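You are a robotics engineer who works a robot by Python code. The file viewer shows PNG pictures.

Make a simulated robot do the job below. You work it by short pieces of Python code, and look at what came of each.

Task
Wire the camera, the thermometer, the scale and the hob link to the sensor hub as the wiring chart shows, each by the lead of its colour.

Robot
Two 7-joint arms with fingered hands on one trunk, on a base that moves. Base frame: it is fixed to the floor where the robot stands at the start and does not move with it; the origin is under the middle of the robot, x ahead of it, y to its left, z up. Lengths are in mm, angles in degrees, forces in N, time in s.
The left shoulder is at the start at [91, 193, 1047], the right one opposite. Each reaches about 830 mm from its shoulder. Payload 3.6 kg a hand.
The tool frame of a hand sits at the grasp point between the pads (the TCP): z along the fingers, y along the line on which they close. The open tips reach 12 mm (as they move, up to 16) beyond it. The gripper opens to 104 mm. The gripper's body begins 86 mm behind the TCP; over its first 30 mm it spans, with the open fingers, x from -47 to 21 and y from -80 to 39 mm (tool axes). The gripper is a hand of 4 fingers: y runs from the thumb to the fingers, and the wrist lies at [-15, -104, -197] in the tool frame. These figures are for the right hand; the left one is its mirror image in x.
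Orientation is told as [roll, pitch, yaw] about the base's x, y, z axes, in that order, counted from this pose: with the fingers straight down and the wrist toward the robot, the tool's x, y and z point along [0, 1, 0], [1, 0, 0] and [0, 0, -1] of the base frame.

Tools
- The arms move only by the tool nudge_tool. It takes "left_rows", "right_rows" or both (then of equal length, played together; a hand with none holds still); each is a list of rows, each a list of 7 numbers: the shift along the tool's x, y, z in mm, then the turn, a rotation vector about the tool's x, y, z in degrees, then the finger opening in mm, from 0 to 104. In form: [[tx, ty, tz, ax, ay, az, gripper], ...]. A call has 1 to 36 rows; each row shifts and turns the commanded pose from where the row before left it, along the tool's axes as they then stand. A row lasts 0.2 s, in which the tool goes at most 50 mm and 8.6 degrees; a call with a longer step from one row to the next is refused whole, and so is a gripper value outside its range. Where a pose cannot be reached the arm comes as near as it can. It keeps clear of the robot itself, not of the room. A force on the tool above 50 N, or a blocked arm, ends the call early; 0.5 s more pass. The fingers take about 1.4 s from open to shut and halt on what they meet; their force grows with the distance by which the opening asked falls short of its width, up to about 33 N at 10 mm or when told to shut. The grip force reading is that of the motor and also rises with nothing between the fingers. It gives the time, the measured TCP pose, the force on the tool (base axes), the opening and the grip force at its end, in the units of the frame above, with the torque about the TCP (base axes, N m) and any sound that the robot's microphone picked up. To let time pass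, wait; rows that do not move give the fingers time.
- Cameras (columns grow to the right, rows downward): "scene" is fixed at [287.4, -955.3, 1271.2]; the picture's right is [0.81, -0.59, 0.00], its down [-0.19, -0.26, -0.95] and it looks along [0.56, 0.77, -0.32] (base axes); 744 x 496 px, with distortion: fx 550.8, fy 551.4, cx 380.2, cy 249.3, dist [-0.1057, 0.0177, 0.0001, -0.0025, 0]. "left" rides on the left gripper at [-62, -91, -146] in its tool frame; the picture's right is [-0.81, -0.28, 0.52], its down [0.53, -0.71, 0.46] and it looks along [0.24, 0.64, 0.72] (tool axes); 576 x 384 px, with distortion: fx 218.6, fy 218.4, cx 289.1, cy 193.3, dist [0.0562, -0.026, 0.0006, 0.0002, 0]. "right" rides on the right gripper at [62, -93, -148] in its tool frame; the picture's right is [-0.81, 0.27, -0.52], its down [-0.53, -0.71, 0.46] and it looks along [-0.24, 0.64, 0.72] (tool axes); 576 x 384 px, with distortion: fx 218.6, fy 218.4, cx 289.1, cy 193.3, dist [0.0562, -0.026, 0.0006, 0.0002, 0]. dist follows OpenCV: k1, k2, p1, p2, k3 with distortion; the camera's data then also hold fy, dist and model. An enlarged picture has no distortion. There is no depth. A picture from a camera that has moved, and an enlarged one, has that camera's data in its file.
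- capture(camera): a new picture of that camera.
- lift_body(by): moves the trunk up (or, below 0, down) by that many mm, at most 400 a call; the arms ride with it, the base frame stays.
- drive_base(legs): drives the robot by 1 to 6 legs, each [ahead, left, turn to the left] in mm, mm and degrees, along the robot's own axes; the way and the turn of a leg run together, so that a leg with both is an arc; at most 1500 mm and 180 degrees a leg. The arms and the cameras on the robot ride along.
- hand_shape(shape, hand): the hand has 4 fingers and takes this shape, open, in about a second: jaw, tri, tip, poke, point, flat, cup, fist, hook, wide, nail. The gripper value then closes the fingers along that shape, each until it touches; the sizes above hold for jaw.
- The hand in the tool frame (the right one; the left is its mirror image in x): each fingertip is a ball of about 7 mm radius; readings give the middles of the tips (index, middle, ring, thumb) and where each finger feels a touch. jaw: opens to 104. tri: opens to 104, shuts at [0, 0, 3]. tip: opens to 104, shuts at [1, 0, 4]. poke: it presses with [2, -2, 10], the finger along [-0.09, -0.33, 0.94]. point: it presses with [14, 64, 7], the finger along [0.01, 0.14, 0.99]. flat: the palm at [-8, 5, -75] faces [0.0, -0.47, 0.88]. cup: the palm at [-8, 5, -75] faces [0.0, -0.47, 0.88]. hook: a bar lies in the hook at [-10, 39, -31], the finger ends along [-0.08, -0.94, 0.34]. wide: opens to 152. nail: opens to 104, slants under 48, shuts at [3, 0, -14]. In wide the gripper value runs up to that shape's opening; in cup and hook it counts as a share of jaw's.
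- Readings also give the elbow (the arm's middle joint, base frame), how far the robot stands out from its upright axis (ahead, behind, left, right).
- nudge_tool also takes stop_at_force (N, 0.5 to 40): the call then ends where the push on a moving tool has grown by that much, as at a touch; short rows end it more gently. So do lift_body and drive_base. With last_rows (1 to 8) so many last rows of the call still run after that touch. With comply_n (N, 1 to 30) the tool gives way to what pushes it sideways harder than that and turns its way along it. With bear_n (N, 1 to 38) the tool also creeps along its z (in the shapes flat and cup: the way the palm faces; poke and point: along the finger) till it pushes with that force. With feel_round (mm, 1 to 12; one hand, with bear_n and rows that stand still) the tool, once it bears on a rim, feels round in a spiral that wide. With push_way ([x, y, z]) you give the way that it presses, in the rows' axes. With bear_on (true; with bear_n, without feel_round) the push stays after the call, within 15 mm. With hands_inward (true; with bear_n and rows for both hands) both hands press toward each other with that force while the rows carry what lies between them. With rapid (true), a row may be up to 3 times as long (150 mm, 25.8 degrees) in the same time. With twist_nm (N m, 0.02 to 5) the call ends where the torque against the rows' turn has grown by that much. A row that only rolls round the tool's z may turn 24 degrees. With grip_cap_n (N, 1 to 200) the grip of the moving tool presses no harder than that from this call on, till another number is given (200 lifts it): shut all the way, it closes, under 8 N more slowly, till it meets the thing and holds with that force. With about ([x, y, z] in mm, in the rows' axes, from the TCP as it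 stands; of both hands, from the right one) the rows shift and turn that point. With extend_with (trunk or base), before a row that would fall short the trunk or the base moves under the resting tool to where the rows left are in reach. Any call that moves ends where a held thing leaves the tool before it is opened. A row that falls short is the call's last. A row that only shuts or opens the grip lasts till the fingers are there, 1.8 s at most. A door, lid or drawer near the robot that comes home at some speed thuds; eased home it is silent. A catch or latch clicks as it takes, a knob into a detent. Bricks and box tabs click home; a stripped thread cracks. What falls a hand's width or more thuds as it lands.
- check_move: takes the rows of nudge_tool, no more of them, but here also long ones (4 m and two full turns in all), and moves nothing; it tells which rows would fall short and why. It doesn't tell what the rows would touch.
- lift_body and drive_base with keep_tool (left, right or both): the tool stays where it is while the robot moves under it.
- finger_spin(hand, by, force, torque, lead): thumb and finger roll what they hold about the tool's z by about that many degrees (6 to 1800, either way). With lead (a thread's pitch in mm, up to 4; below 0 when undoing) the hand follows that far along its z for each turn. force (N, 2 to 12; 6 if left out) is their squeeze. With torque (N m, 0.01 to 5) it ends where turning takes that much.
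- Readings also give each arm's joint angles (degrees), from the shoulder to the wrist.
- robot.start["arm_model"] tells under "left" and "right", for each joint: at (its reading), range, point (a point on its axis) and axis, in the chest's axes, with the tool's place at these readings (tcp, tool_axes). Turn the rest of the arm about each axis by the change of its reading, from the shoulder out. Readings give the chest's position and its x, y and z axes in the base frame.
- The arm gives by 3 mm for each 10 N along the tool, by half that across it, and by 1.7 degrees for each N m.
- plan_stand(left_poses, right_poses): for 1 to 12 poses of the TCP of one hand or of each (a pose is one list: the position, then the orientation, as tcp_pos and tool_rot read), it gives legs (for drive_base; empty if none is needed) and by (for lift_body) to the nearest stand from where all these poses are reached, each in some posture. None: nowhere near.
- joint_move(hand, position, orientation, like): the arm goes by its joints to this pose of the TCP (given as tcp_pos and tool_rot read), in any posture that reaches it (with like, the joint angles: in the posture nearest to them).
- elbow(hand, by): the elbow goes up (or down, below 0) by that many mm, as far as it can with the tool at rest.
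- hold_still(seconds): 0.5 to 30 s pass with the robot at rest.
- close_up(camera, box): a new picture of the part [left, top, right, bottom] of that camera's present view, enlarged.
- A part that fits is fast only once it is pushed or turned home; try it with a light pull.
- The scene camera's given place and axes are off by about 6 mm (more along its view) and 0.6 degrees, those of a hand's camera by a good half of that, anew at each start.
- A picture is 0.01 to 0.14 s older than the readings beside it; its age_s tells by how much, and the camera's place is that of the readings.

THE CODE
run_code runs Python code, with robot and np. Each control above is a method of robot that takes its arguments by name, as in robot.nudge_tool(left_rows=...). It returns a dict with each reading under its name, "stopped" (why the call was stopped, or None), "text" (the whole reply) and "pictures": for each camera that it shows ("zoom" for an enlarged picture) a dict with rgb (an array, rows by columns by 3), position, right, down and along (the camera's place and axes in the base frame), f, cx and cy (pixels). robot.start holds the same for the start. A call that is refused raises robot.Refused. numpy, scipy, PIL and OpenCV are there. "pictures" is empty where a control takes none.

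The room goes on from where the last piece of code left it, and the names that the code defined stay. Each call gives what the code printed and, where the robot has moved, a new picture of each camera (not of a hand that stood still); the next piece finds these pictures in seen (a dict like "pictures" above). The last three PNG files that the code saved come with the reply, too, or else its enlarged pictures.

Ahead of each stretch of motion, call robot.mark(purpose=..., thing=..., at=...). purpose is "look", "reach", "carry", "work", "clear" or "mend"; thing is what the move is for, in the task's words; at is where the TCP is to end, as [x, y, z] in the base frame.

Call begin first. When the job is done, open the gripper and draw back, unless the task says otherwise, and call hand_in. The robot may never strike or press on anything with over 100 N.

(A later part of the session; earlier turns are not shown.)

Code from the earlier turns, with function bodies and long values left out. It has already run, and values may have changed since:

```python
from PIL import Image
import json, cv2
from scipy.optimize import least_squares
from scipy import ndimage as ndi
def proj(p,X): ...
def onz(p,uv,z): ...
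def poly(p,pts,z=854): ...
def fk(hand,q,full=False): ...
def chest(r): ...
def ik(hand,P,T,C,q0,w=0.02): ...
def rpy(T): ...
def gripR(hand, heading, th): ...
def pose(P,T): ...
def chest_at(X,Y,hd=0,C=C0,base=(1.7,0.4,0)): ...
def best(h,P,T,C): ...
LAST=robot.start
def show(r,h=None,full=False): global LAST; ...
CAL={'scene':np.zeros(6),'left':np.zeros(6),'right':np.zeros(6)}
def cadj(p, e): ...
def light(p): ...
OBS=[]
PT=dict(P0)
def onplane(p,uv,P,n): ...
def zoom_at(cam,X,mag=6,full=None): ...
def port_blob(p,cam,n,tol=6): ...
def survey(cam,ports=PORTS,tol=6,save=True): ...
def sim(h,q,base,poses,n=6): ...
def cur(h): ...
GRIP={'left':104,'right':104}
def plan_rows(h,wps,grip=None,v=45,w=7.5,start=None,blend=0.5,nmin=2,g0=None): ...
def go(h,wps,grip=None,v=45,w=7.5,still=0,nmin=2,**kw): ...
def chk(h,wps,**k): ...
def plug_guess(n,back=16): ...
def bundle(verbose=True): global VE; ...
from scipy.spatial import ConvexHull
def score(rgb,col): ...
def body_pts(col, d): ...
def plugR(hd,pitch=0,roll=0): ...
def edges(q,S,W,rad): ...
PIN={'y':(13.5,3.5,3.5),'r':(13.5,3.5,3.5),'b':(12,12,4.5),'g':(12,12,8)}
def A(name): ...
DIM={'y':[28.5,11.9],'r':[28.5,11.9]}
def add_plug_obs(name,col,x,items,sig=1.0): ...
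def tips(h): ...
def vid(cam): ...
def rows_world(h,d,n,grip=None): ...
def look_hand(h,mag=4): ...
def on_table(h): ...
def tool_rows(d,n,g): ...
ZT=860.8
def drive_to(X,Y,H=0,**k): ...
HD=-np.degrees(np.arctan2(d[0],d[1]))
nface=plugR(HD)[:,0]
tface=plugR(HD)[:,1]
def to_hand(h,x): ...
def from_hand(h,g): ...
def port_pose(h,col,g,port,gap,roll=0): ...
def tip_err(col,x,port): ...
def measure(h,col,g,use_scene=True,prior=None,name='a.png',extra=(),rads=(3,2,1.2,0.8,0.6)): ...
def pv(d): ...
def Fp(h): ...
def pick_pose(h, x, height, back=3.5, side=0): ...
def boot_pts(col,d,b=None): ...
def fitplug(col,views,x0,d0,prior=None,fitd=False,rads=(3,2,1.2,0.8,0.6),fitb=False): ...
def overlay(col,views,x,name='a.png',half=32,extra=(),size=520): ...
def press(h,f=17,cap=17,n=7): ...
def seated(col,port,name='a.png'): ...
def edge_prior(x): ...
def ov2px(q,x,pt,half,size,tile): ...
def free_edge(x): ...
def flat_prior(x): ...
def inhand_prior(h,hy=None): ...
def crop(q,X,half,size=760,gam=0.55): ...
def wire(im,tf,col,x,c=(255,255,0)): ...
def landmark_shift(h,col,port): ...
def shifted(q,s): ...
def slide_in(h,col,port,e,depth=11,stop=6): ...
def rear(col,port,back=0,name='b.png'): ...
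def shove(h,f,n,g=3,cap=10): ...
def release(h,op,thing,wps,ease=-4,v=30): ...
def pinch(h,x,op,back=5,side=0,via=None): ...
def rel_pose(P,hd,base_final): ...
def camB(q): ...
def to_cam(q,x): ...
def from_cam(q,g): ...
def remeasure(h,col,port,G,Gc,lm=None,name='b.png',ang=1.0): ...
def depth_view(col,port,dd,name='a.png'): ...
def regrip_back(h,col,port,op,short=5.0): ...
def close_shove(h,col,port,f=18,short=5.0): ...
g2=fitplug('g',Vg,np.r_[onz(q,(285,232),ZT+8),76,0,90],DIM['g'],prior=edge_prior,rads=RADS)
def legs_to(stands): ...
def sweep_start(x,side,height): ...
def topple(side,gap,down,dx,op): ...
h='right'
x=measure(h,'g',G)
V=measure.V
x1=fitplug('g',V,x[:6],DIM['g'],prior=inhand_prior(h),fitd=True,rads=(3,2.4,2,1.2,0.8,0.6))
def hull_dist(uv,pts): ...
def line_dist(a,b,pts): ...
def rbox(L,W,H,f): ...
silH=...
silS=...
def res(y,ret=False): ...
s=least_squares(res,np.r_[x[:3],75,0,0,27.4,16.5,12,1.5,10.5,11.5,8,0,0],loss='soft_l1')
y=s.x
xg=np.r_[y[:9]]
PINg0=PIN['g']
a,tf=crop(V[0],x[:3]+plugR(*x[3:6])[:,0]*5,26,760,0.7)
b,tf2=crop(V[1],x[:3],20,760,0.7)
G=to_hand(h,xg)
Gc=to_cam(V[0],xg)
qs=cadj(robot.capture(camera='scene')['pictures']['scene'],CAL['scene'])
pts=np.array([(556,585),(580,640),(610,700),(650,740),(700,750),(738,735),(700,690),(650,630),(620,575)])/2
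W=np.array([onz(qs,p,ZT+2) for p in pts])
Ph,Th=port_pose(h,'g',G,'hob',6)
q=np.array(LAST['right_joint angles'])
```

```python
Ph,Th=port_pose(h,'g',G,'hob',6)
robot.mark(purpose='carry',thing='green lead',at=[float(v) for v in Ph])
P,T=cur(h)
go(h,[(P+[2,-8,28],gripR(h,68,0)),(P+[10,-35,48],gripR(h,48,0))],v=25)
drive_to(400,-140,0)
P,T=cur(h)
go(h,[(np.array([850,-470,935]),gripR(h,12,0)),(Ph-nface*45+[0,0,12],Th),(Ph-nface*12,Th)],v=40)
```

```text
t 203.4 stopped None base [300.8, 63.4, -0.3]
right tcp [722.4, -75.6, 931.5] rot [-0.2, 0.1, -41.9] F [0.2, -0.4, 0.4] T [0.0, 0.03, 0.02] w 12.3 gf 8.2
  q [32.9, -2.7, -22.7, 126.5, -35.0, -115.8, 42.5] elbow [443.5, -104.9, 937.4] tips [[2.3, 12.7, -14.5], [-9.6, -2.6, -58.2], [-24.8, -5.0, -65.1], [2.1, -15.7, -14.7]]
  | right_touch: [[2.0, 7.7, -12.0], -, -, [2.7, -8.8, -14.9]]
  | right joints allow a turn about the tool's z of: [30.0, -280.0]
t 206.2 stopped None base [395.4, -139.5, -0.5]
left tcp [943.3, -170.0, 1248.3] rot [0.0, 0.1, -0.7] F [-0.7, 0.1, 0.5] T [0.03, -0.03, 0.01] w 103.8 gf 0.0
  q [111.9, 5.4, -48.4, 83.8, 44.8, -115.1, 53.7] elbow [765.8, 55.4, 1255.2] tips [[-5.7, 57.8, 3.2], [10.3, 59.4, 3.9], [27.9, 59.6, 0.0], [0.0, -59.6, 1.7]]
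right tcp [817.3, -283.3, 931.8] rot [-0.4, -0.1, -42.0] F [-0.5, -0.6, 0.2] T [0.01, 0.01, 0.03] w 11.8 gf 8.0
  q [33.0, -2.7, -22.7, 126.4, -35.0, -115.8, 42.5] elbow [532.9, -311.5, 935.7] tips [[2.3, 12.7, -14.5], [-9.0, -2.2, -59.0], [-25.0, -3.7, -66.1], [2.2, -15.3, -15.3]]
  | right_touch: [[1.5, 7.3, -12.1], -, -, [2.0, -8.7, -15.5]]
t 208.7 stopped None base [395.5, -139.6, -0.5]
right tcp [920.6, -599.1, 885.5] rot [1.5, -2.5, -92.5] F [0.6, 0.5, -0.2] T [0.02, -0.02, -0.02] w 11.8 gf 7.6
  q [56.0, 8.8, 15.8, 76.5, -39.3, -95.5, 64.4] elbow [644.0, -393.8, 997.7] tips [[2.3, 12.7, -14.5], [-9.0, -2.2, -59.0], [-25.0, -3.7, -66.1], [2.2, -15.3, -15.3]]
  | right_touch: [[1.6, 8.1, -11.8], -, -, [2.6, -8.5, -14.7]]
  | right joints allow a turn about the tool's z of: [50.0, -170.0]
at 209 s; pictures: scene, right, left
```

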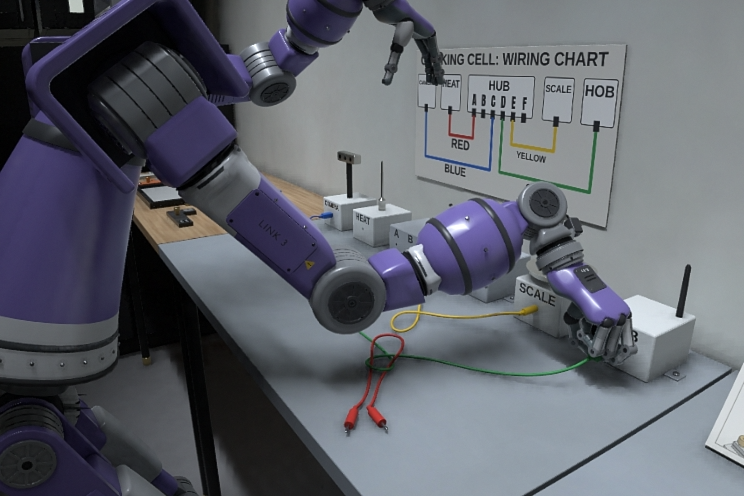

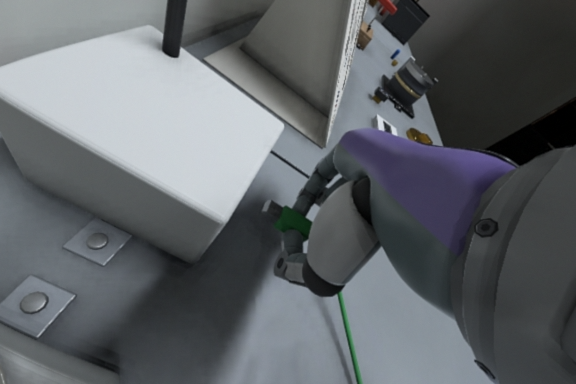

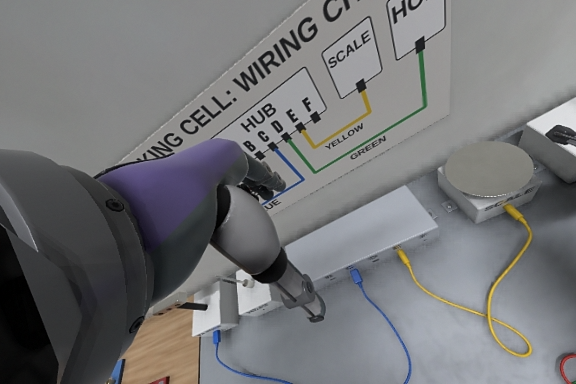

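```python
a=robot.close_up(camera='scene',box=[320,310,470,410])['pictures']['zoom']['rgb'];Image.fromarray(a).resize((1116,744),Image.LANCZOS).save('s.png')
x,e=remeasure(h,'g','hob',G,Gc)
```

```text
tip err [-17.96   2.19   3.83   0.72   1.16   0.05] | hand cam [-18.88   3.21   3.36   0.63   0.43   0.06] | by TCP [-18.07   0.07   0.97   0.01  -0.05   0.1 ] [(0, 0, 29), (0, 1, 11)]
at 209 s; pictures: s.png, b.png
```

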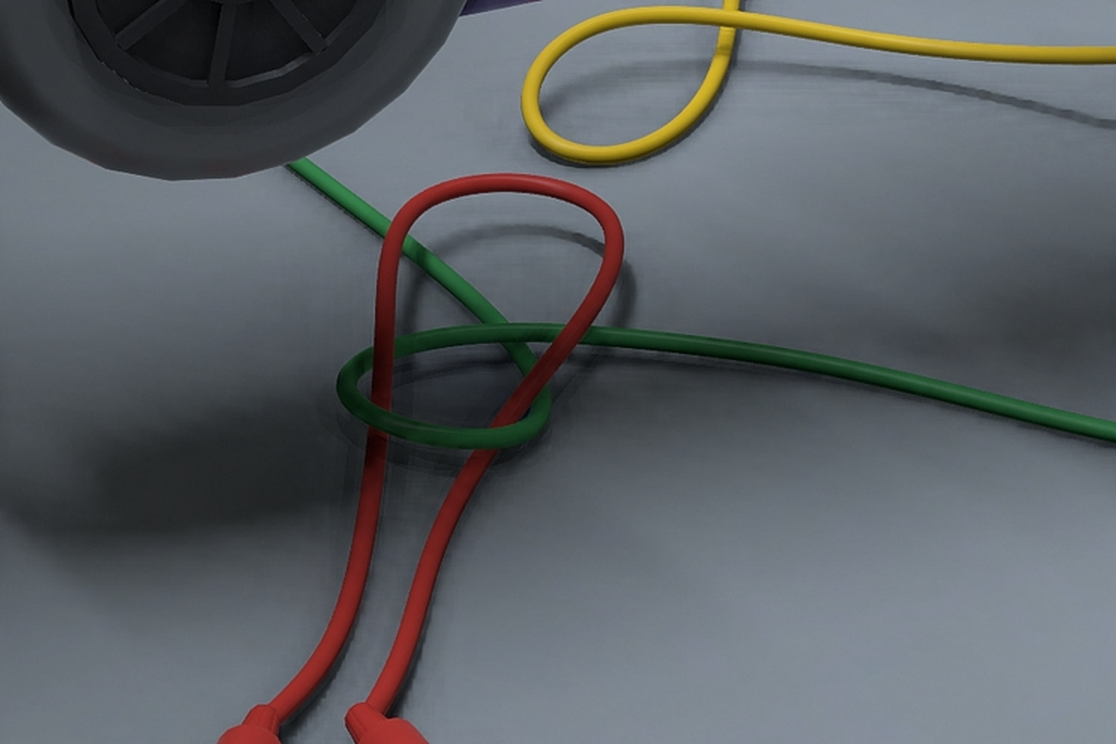

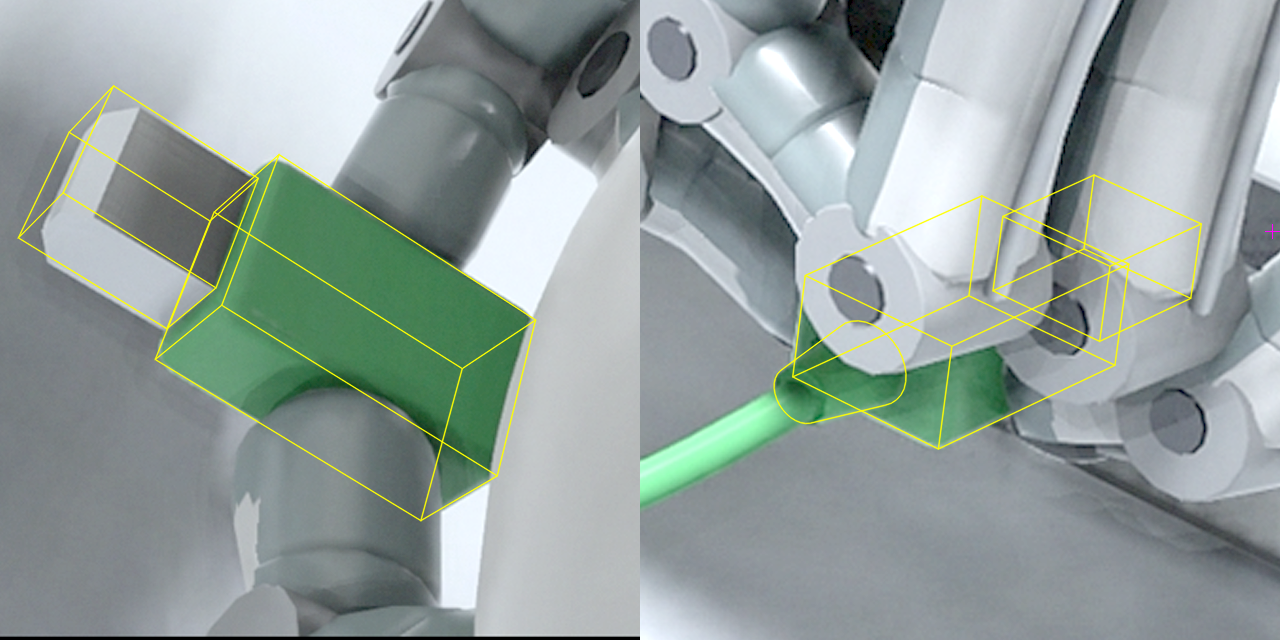

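```python
print([(o[1],o[5]) for o in OBS if o[0]=='hob'])
Vr=remeasure.V
xc=from_cam(cadj(zoom_at(h,x[:3],5),CAL[h]),Gc);print('unchanged in cam',tip_err('g',xc,'hob'))
print(LAST['right_tcp_pos'],seen['right']['position'],cur(h)[1].T@(seen['right']['position']-cur(h)[0]))
print(list(PT.keys()))
a=robot.close_up(camera='scene',box=[575,285,700,385])['pictures']['zoom'];Image.fromarray(a['rgb']).save('s.png')
b=robot.close_up(camera='right',box=[150,100,350,280])['pictures']['zoom'];Image.fromarray(b['rgb']).save('r.png')
```

```text
[('scene', 'scene0'), ('left', 'left3.8'), ('right', 'right14.7'), ('right', 'right86.3')]
unchanged in cam [-18.71   2.73   3.23  -0.15   0.08   0.05]
[920.6, -599.1, 885.5] [ 983.  -500.7 1030.7] [  61.94  -94.6  -147.9 ]
['A', 'B', 'C', 'D', 'E', 'F', 'heat', 'scale', 'hubBL', 'hubTL', 'hubTR', 'r1tip', 'r2tip', 'g1boot', 'g2boot', 'r1boot', 'r2boot', 'y1boot', 'y2boot', 'y1tip', 'y2tip', 'cam', 'hob', 'y2c', 'y1c']
at 209 s; pictures: s.png, r.png
```

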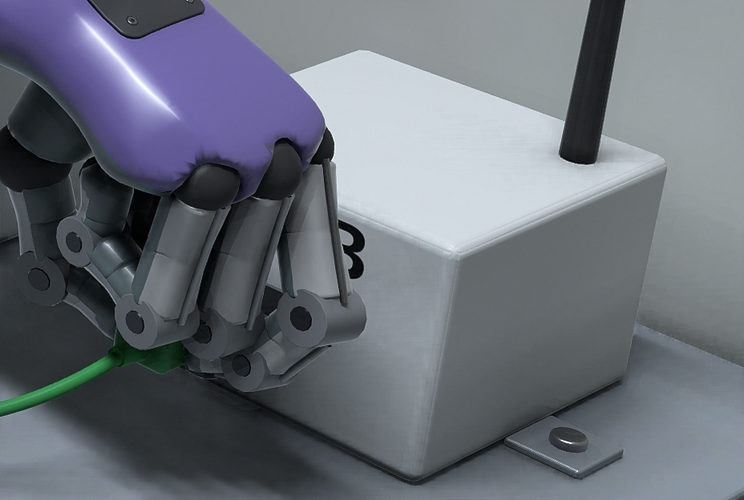

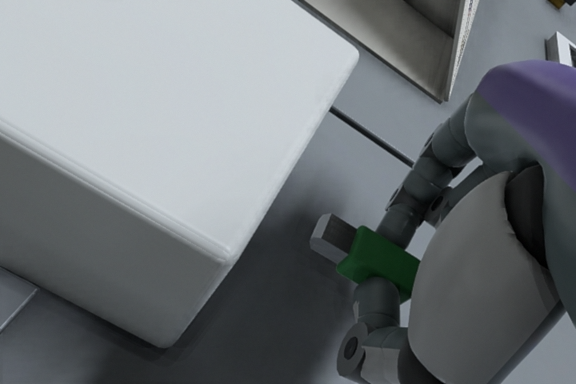

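```python
qa=cadj(a,CAL['scene']);qb=cadj(b,CAL['right'])
def grad_edges(q,W,rad,mask=None,step=6,thr=4):
    g=ndi.gaussian_filter(q['rgb'].astype(float).mean(2),0.8);uv=proj(q,W);hh=ConvexHull(uv).vertices;out=[];H,Wd=g.shape;acc=0
    for i,j in zip(hh,np.roll(hh,-1)):
        d=uv[j]-uv[i];l=np.linalg.norm(d)
        if l<1e-6: continue
        n=np.array([d[1],-d[0]])/l
        while acc<l:
            c=uv[i]+d*acc/l;acc+=step
            if not(rad+3<c[0]<Wd-rad-3 and rad+3<c[1]<H-rad-3) or (mask and not mask(c)): continue
            k=np.arange(-rad,rad+.01,0.25);pr=ndi.map_coordinates(g,[c[1]+k*n[1],c[0]+k*n[0]],order=3);dg=np.abs(np.gradient(pr))*4;m=dg.argmax()
            if dg[m]>thr and 0<m<len(k)-1: out.append(c+n*k[m])
        acc-=l
    return np.array(out)
Rp=np.stack([nface,tface,[0,0,1.]],1)
def hobbox(y):
    D,Wd,Hh,f,off=y[:5];c=PT['hob']+nface*D/2+tface*off;c[2]=ZT+Hh/2
    return c+rbox(D,Wd,Hh,f)@Rp.T
y=np.array([100,100,70,2.5,0,0,0,0.])
pS=np.array([(310,68),(350,51),(400,62),(500,98),(640,147),(664,175),(648,260),(630,350),(590,402),(450,470),(380,466),(300,428)],float)
pH=np.array([(300,5),(345,38),(358,60),(330,113),(280,192),(245,246),(210,300),(180,340),(150,343),(100,316),(45,291)],float)
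for it in range(4):
    def rs(y): 
        B=hobbox(y);return np.r_[hull_dist(proj(qa,B),pS),hull_dist(proj(shifted(qb,Rp@y[5:8]),B),pH),y[5:8]/2,y[4]/0.3,(y[3]-2.5)/1]
    s=least_squares(rs,y,loss='soft_l1',f_scale=0.6);y=s.x;print(np.round(y,2),round(s.cost,1),len(pS),len(pH))
    B=hobbox(y);pS=grad_edges(qa,B,4,lambda c:c[0]>300 and not(555<c[0]<615 and c[1]<200) and c[1]<380);pH=grad_edges(shifted(qb,Rp@y[5:8]),B,4)
print(np.round(np.sqrt(np.diag(np.linalg.inv(s.jac.T@s.jac))),2))
ims=[]
for q_,P_ in((qa,pS),(shifted(qb,Rp@y[5:8]),pH)):
    im=q_['rgb'].copy();cv2.polylines(im,[cv2.convexHull(np.round(proj(q_,B)*8).astype(np.int32))],True,(255,255,0),1,cv2.LINE_AA,3)
    for p_ in P_: cv2.circle(im,tuple(np.round(p_*8).astype(int)),8,(255,0,0),-1,cv2.LINE_AA,3)
    ims.append(im)
Image.fromarray(ims[0]).save('s.png');Image.fromarray(ims[1]).save('r.png')
```

```text
[106.42  99.4   75.04   2.07  -1.39   1.33  -1.62   1.37] 12.3 12 11
[110.2   99.97  74.21   4.12   0.03   0.93  -0.85  -0.13] 10.0 89 100
[110.12 100.02  74.28   4.2   -0.     0.94  -0.85  -0.06] 10.8 93 100
[110.35  99.95  74.13   4.04   0.13   0.93  -0.75  -0.17] 9.5 90 101
[0.71 0.32 0.35 0.43 0.36 0.05 0.36 0.39]
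at 209 s; pictures: s.png, r.png
```

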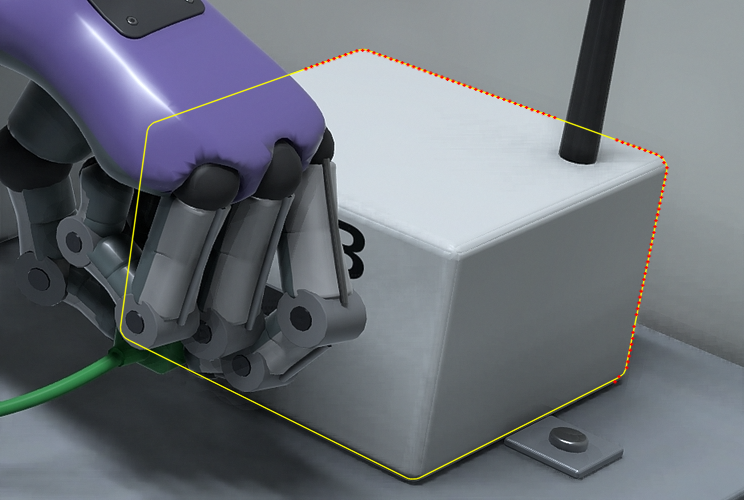

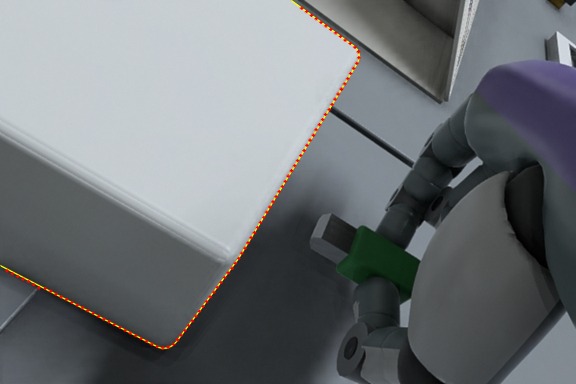

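```python
HB=y[:5].copy();HBpts=hobbox(HB)
def hob_shift():
    qb=cadj(robot.close_up(camera='right',box=[150,100,350,280])['pictures']['zoom'],CAL['right']);s_=np.zeros(3)
    for rad in(9,6,4,3):
        pH=grad_edges(shifted(qb,Rp@s_),HBpts,rad,thr=5)
        s_=least_squares(lambda z:np.r_[hull_dist(proj(shifted(qb,Rp@z),HBpts),pH),z/2],s_,loss='cauchy',f_scale=0.5).x
    im=qb['rgb'].copy();cv2.polylines(im,[cv2.convexHull(np.round(proj(shifted(qb,Rp@s_),HBpts)*8).astype(np.int32))],True,(255,255,0),1,cv2.LINE_AA,3);Image.fromarray(im).save('c.png')
    print('camera shift',s_,len(pH));return Rp@s_
_ls=landmark_shift
def landmark_shift(h,col,port): return hob_shift() if col=='box' else _ls(h,col,port)
rows=rows_world(h,pv([8,-1.6,-2.4]),1)+rows_world(h,pv([4.5,-0.7,-1.0]),1)+rows_world(h,pv([1.8,0,0]),1)+[[0]*7]
show(robot.nudge_tool(right_rows=rows),h)
x,e=remeasure(h,'g','hob',G,Gc,lm=('box','hob'))
```

```text
t 209.6 stopped None base [395.5, -139.7, -0.5]
right tcp [935.8, -602.0, 880.7] rot [1.7, -2.7, -92.4] F [-0.7, -0.1, -0.5] T [0.02, 0.02, 0.01] w 11.8 gf 8.4
  q [58.4, 9.2, 15.5, 71.1, -39.4, -93.1, 66.2] elbow [654.3, -399.2, 1007.3] tips [[2.3, 12.7, -14.5], [-9.0, -2.2, -59.0], [-25.0, -3.7, -66.1], [2.2, -15.3, -15.3]]
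  | right_touch: [[0.3, 8.3, -12.5], -, -, [2.2, -8.4, -15.8]]
  | right joints allow a turn about the tool's z of: [40.0, -160.0]
camera shift [ 0.09 -0.63 -0.75] 113
tip err [-3.58  0.5  -0.83  1.15  1.24 -0.05] | hand cam [-3.76  0.59 -1.37  1.1   0.5  -0.05] | by TCP [-2.75 -1.68 -3.72  0.12  0.15 -0.1 ] [(0, 0, 30), (0, 1, 11)]
at 210 s; pictures: scene, right, c.png, b.png
```

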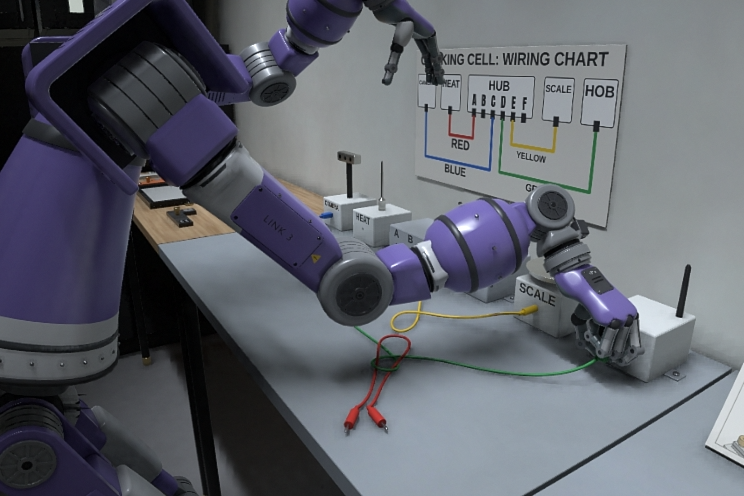

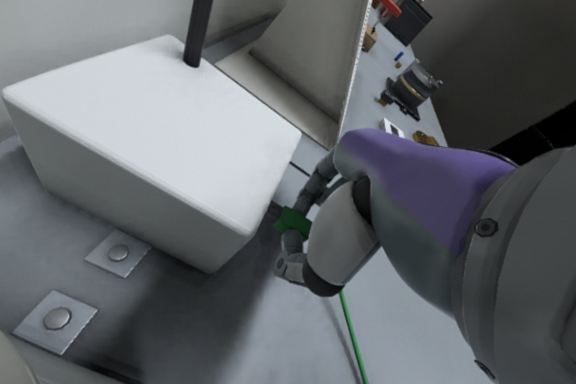

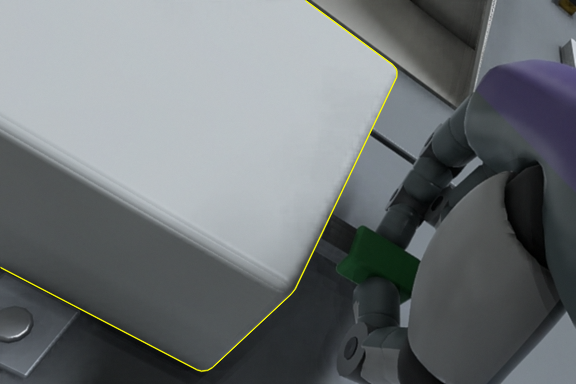

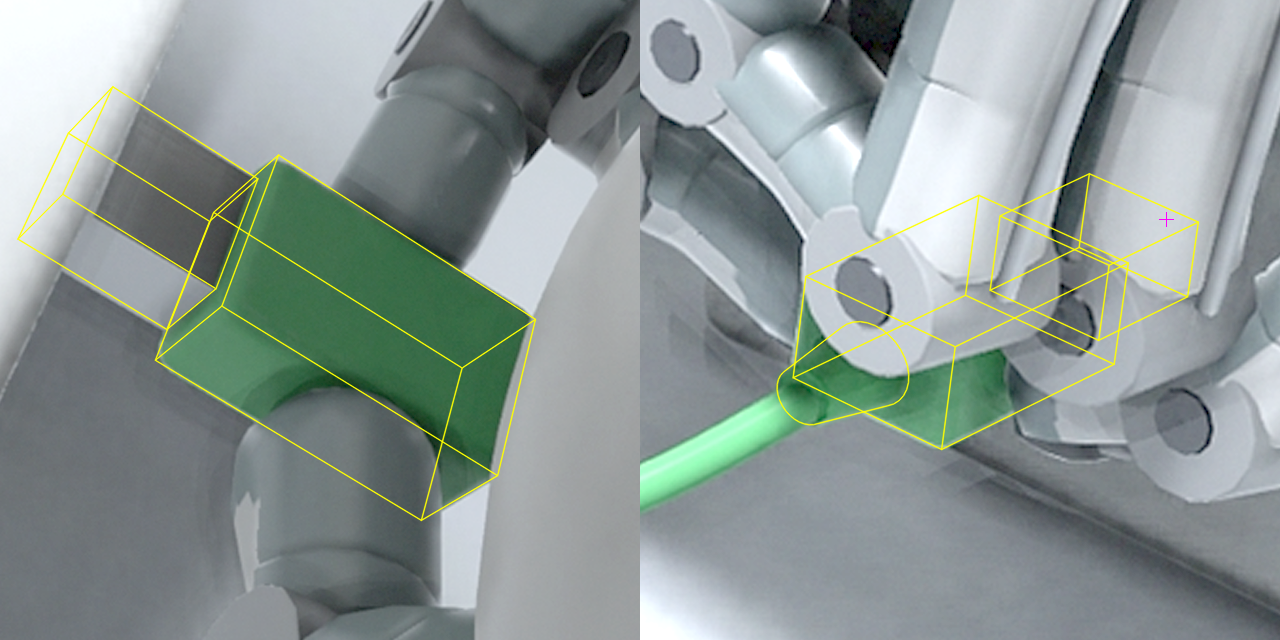

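```python
e2=np.array(e);e2[2]=-1.0
d=slide_in(h,'g','hob',e2,depth=10,stop=5)
x,e=remeasure(h,'g','hob',G,Gc,lm=('box','hob'),ang=3)
```

```text
t 212.1 stopped stopped in row 9 (right hand): the force on the tool changed by as much as was asked; the commanded pose now lies on the row's line, as far along as the tool got base [395.5, -139.6, -0.5]
right tcp [947.5, -603.8, 882.3] rot [1.9, -2.6, -92.4] F [0.3, 1.7, -0.7] T [0.01, -0.05, 0.03] w 12.2 gf 8.2
  q [61.0, 9.6, 15.2, 66.8, -39.6, -91.6, 67.3] elbow [663.4, -400.2, 1019.4] tips [[2.5, 12.1, -13.9], [-9.0, -2.2, -59.0], [-25.0, -3.7, -66.1], [2.2, -15.3, -15.3]]
  | right_touch: [[1.6, 8.1, -12.4], -, -, [1.7, -9.5, -14.7]]
  | right joints allow a turn about the tool's z of: [30.0, -150.0]
  | stopped in row 9 (right hand): the force on the tool changed by as much as was asked; the commanded pose now lies on the row's line, as far along as the tool got
depth by travel 8.215568249275613 F [ 0.18  1.72 -0.7 ]
camera shift [ 0.06  0.01 -0.62] 117
tip err [ 9.06 -0.49  0.58  0.56  1.94  0.04] | hand cam [ 9.27 -0.98 -1.2   0.48 -1.49  0.04] | by TCP [ 9.01 -2.69 -2.    0.13  0.35  0.01] [(0, 0, 33), (0, 1, 10)]
at 212 s; pictures: scene, right, c.png, b.png
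```

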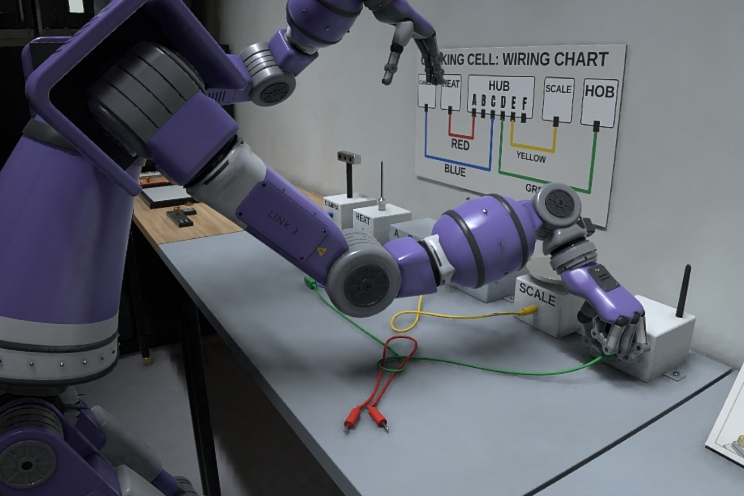

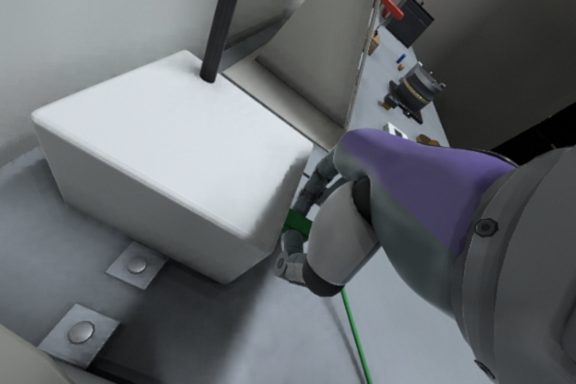

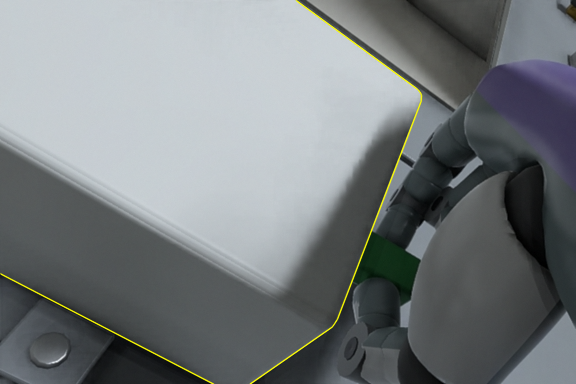

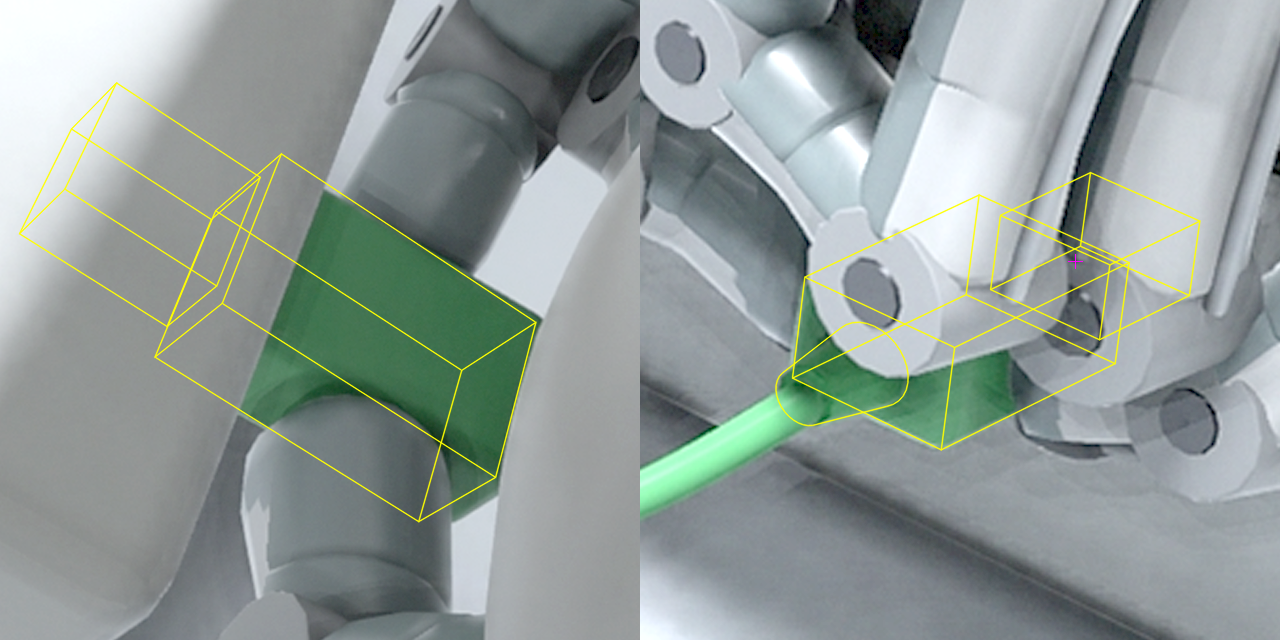

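```python
def regrip_back(h,col,port,op,short=5.0,dl=0,dz=0):
    L=DIM[col][0]
    r=robot.nudge_tool(**{h+'_rows':rows_world(h,pv([-1.0,0,0]),1)+[[0,0,0,0,0,0,op]]});show(r,h);GRIP[h]=op
    Tb=gripR(h,HD,0);Pb=PT[port]-nface*(L+short+10.3)+tface*(dl-1.2);Pb[2]=PT[port][2]-13.2+dz
    r=go(h,[(Pb,Tb)],v=9,still=1)
    print('TCP in port frame',[(cur(h)[0]-PT[port])@v for v in(nface,tface,np.array([0,0,1.]))])
    depth_view(col,port,PIN[col][0]-short)
def close_shove(h,col,port,f=18,short=5.0,dl=0,dz=0):
    L=DIM[col][0];d=cur(h)[0]-PT[port];corr=np.array([-(L+short+10.3)-d@nface,dl-1.2-d@tface,dz-13.2-d[2]]);corr[np.abs(corr)<1.0]=0;print('corr',corr)
    rows=rows_world(h,pv(corr*0.8),1,grip=GRIP[h]-4)+[[0,0,0,0,0,0,3]]*2;GRIP[h]=3
    show(robot.nudge_tool(**{h+'_rows':rows},grip_cap_n=10),h)
    assert LAST[h+'_width']<9
    P,T=cur(h);way=[float(v) for v in T.T@nface]
    r=show(robot.nudge_tool(**{h+'_rows':[[0,0,0,0,0,0,3]]*9},bear_n=f,push_way=way,grip_cap_n=10),h)
    print('went',(cur(h)[0]-P)@nface,'F',Fp(h),'TCP from face',(cur(h)[0]-PT[port])@nface);return 'heard' in r['text']
robot.mark(purpose='work',thing='green lead',at=[float(v) for v in PT['hob']-nface*33+[0,0,-13]])
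regrip_back(h,'g','hob',23,dl=-1.4)
```

```text
t 213.6 stopped None base [395.5, -139.7, -0.5]
right tcp [946.6, -603.5, 881.3] rot [1.7, -2.6, -92.2] F [-0.3, 0.1, 0.6] T [-0.03, -0.01, 0.01] w 23.1 gf 0.0
  q [60.8, 9.6, 15.2, 67.1, -39.7, -91.8, 67.2] elbow [662.5, -398.9, 1017.1] tips [[2.0, 18.0, -13.9], [-8.7, -2.8, -50.9], [-24.9, -5.4, -58.6], [2.3, -20.6, -15.2]]
  | right joints allow a turn about the tool's z of: [40.0, -150.0]
t 214.9 stopped None base [395.5, -139.6, -0.5]
right tcp [928.3, -601.3, 883.6] rot [-0.1, 0.1, -94.2] F [-0.5, -0.3, 0.3] T [0.01, 0.01, -0.03] w 23.2 gf 0.1
  q [60.1, 9.5, 17.0, 70.1, -39.0, -96.1, 65.2] elbow [662.7, -396.8, 1016.0] tips [[3.6, 18.8, -13.5], [-9.8, -3.9, -48.0], [-24.8, -6.8, -55.9], [2.3, -20.6, -15.2]]
  | right joints allow a turn about the tool's z of: [40.0, -150.0]
TCP in port frame [np.float64(-42.69964140702026), np.float64(-2.5198790193279237), np.float64(-12.404740746301627)]
at 215 s; pictures: scene, right, a.png
```

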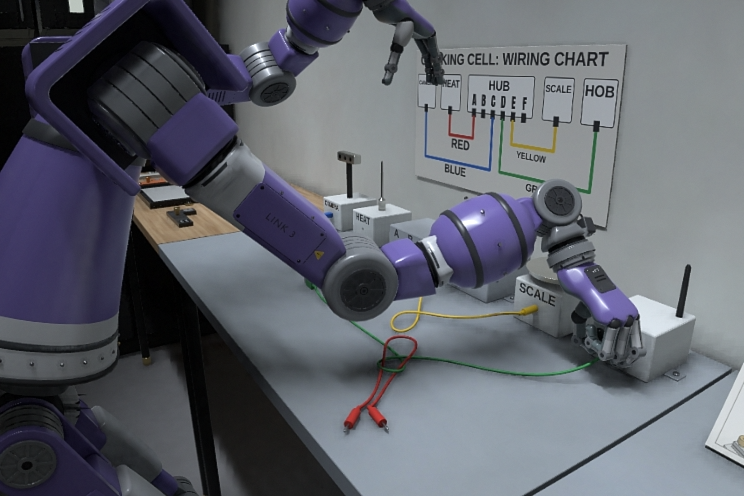

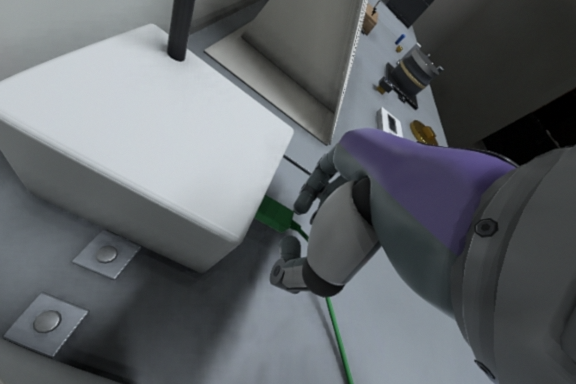

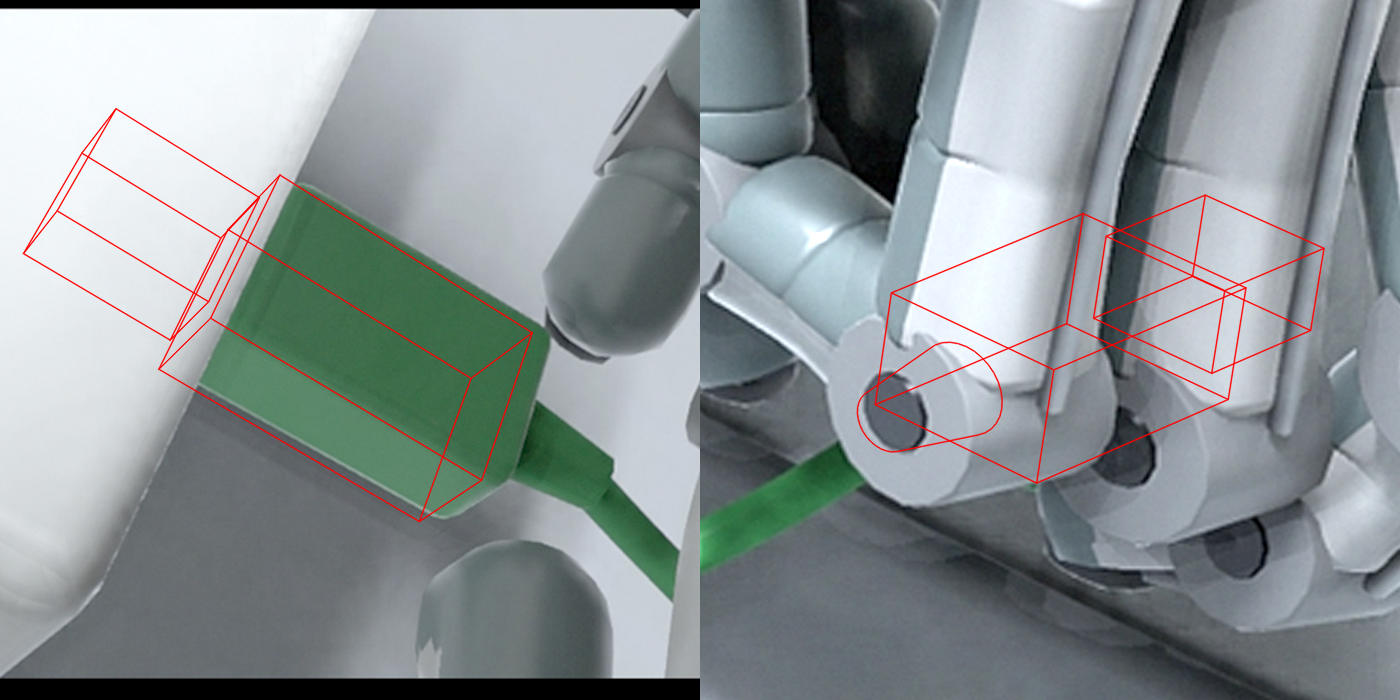

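```python
sft=hob_shift()
def in_socket(col,port,dd,sft=np.zeros(3),name='a.png'):
    L=DIM[col][0];c=PT[port]-nface*(L/2+PIN[col][0]-dd);q=shifted(cadj(zoom_at('right',c,5),CAL['right']),sft)
    y=fitplug(col,[q],np.r_[c,HD,0,0],DIM[col],prior=lambda y:[(y[2]-c[2])/0.2,(y[3]-HD)/2,y[4]/1,y[5]/0.5],rads=(3,2,1.2,0.8,0.6))
    a,tf=crop(q,c-nface*6,30,700)
    if col in'gb': wire(a,tf,col,y);Image.fromarray(a).save(name)
    else: overlay(col,[q],y,name)
    print('in socket',tip_err(col,y,port),'in hand (camera)',cur(h)[1].T@(y[:3]-sft-q['position']+sft)+np.array([62,-93,-148]),'by TCP',to_hand(h,y)['c'],fitplug.n);return y
y=in_socket('g','hob',8,sft)
```

```text
camera shift [ 0.72  0.53 -0.36] 110
in socket [ 7.77  0.3  -0.15  1.43  0.21  0.13] in hand (camera) [ 22.99  -1.52 -14.47] by TCP [ 22.8   -2.26 -12.19] [(0, 0, 141), (0, 1, 37)]
at 215 s; pictures: c.png, a.png
```

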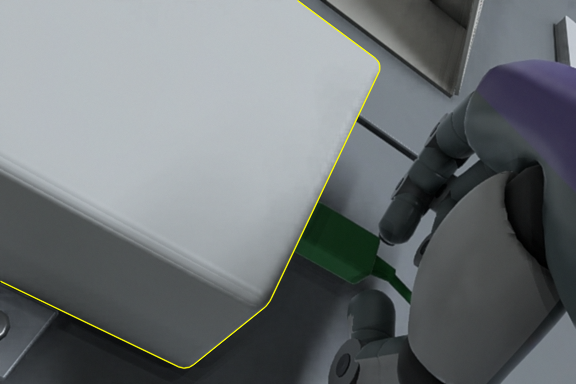

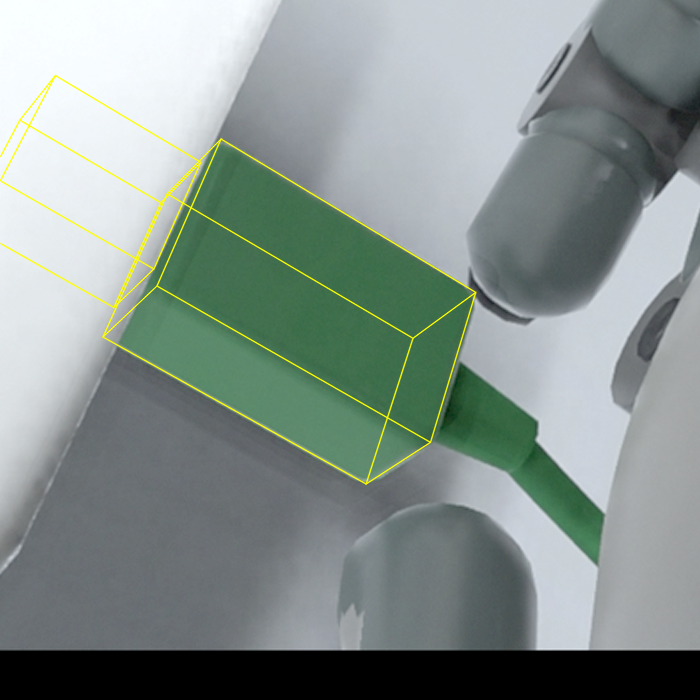

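```python
ok=close_shove(h,'g','hob',short=6.3,dl=-0.9);print(ok)
```

```text
corr [-1.2  0.   0. ]
t 216.6 stopped None base [395.5, -139.7, -0.5]
right tcp [928.1, -601.5, 883.2] rot [-0.1, 0.0, -94.2] F [-2.3, -0.8, 0.4] T [0.02, -0.03, 0.0] w 6.9 gf 4.8
  q [59.7, 9.3, 17.0, 70.6, -39.1, -96.3, 65.1] elbow [654.6, -396.9, 1012.1] tips [[3.6, 8.6, -15.9], [-8.7, -3.8, -50.0], [-25.1, -6.7, -58.1], [2.5, -12.1, -16.4]]
  | left_mean force: [0.12, -0.21, -0.12]
  | right_mean force: [-1.06, 0.32, -0.27]
  | right_touch: [[9.6, 6.2, -13.3], -, -, [5.1, -8.5, -13.5]]
  | right joints allow a turn about the tool's z of: [40.0, -160.0]
t 218.6 stopped None base [395.4, -139.6, -0.5]
right tcp [935.1, -601.8, 884.6] rot [-0.1, 0.0, -94.7] F [-16.4, 1.1, 2.7] T [0.0, -0.25, -0.11] w 3.2 gf 0.1
  q [61.9, 9.7, 16.8, 66.7, -39.4, -95.1, 66.4] elbow [664.8, -399.7, 1022.6] tips [[4.0, 8.5, -12.4], [-7.8, -3.9, -50.5], [-25.4, -6.0, -58.5], [0.8, -10.2, -15.1]]
  | left_mean force: [-0.01, -0.09, 0.13]
  | right_mean force: [-10.2, -0.35, 0.79]
  | right_touch: [[7.3, 7.2, -13.3], -, -, [6.4, -9.1, -14.9]]
  | right joints allow a turn about the tool's z of: [30.0, -150.0]
  | heard: snap
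went 7.004115362440586 F [-10.15  -1.05   0.79] TCP from face -35.88136520607095
True
at 219 s; pictures: scene, right
```

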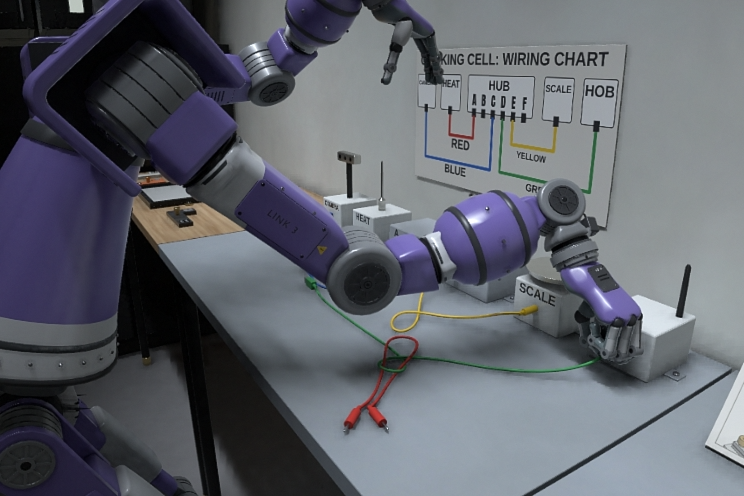

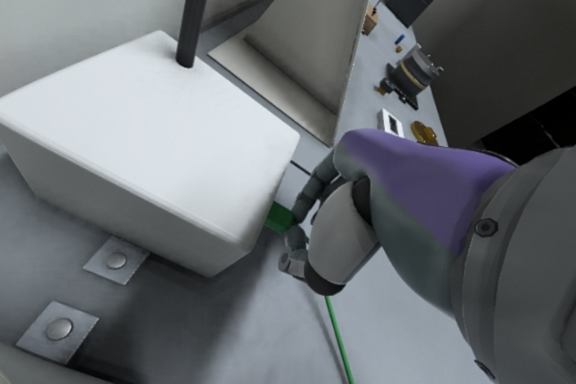

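```python
sft=hob_shift();y=in_socket('g','hob',14,sft)
Vs=[cadj(zoom_at('scene',g2[:3]+[-8,-15,0],6),CAL['scene'])]
Image.fromarray(Vs[0]['rgb']).resize((1116,744),Image.LANCZOS).save('s.png')
a=robot.capture(camera='left')['pictures']['left'];Image.fromarray(a['rgb']).resize((1152,768),Image.LANCZOS).save('l.png')
```

```text
camera shift [1.19 0.44 0.44] 107
in socket [13.66  0.11 -0.11  0.24  0.09  0.1 ] in hand (camera) [ 23.11  -2.66 -14.7 ] by TCP [ 21.84  -2.84 -11.29] [(0, 0, 108), (0, 1, 13)]
at 219 s; pictures: a.png, s.png, l.png
```

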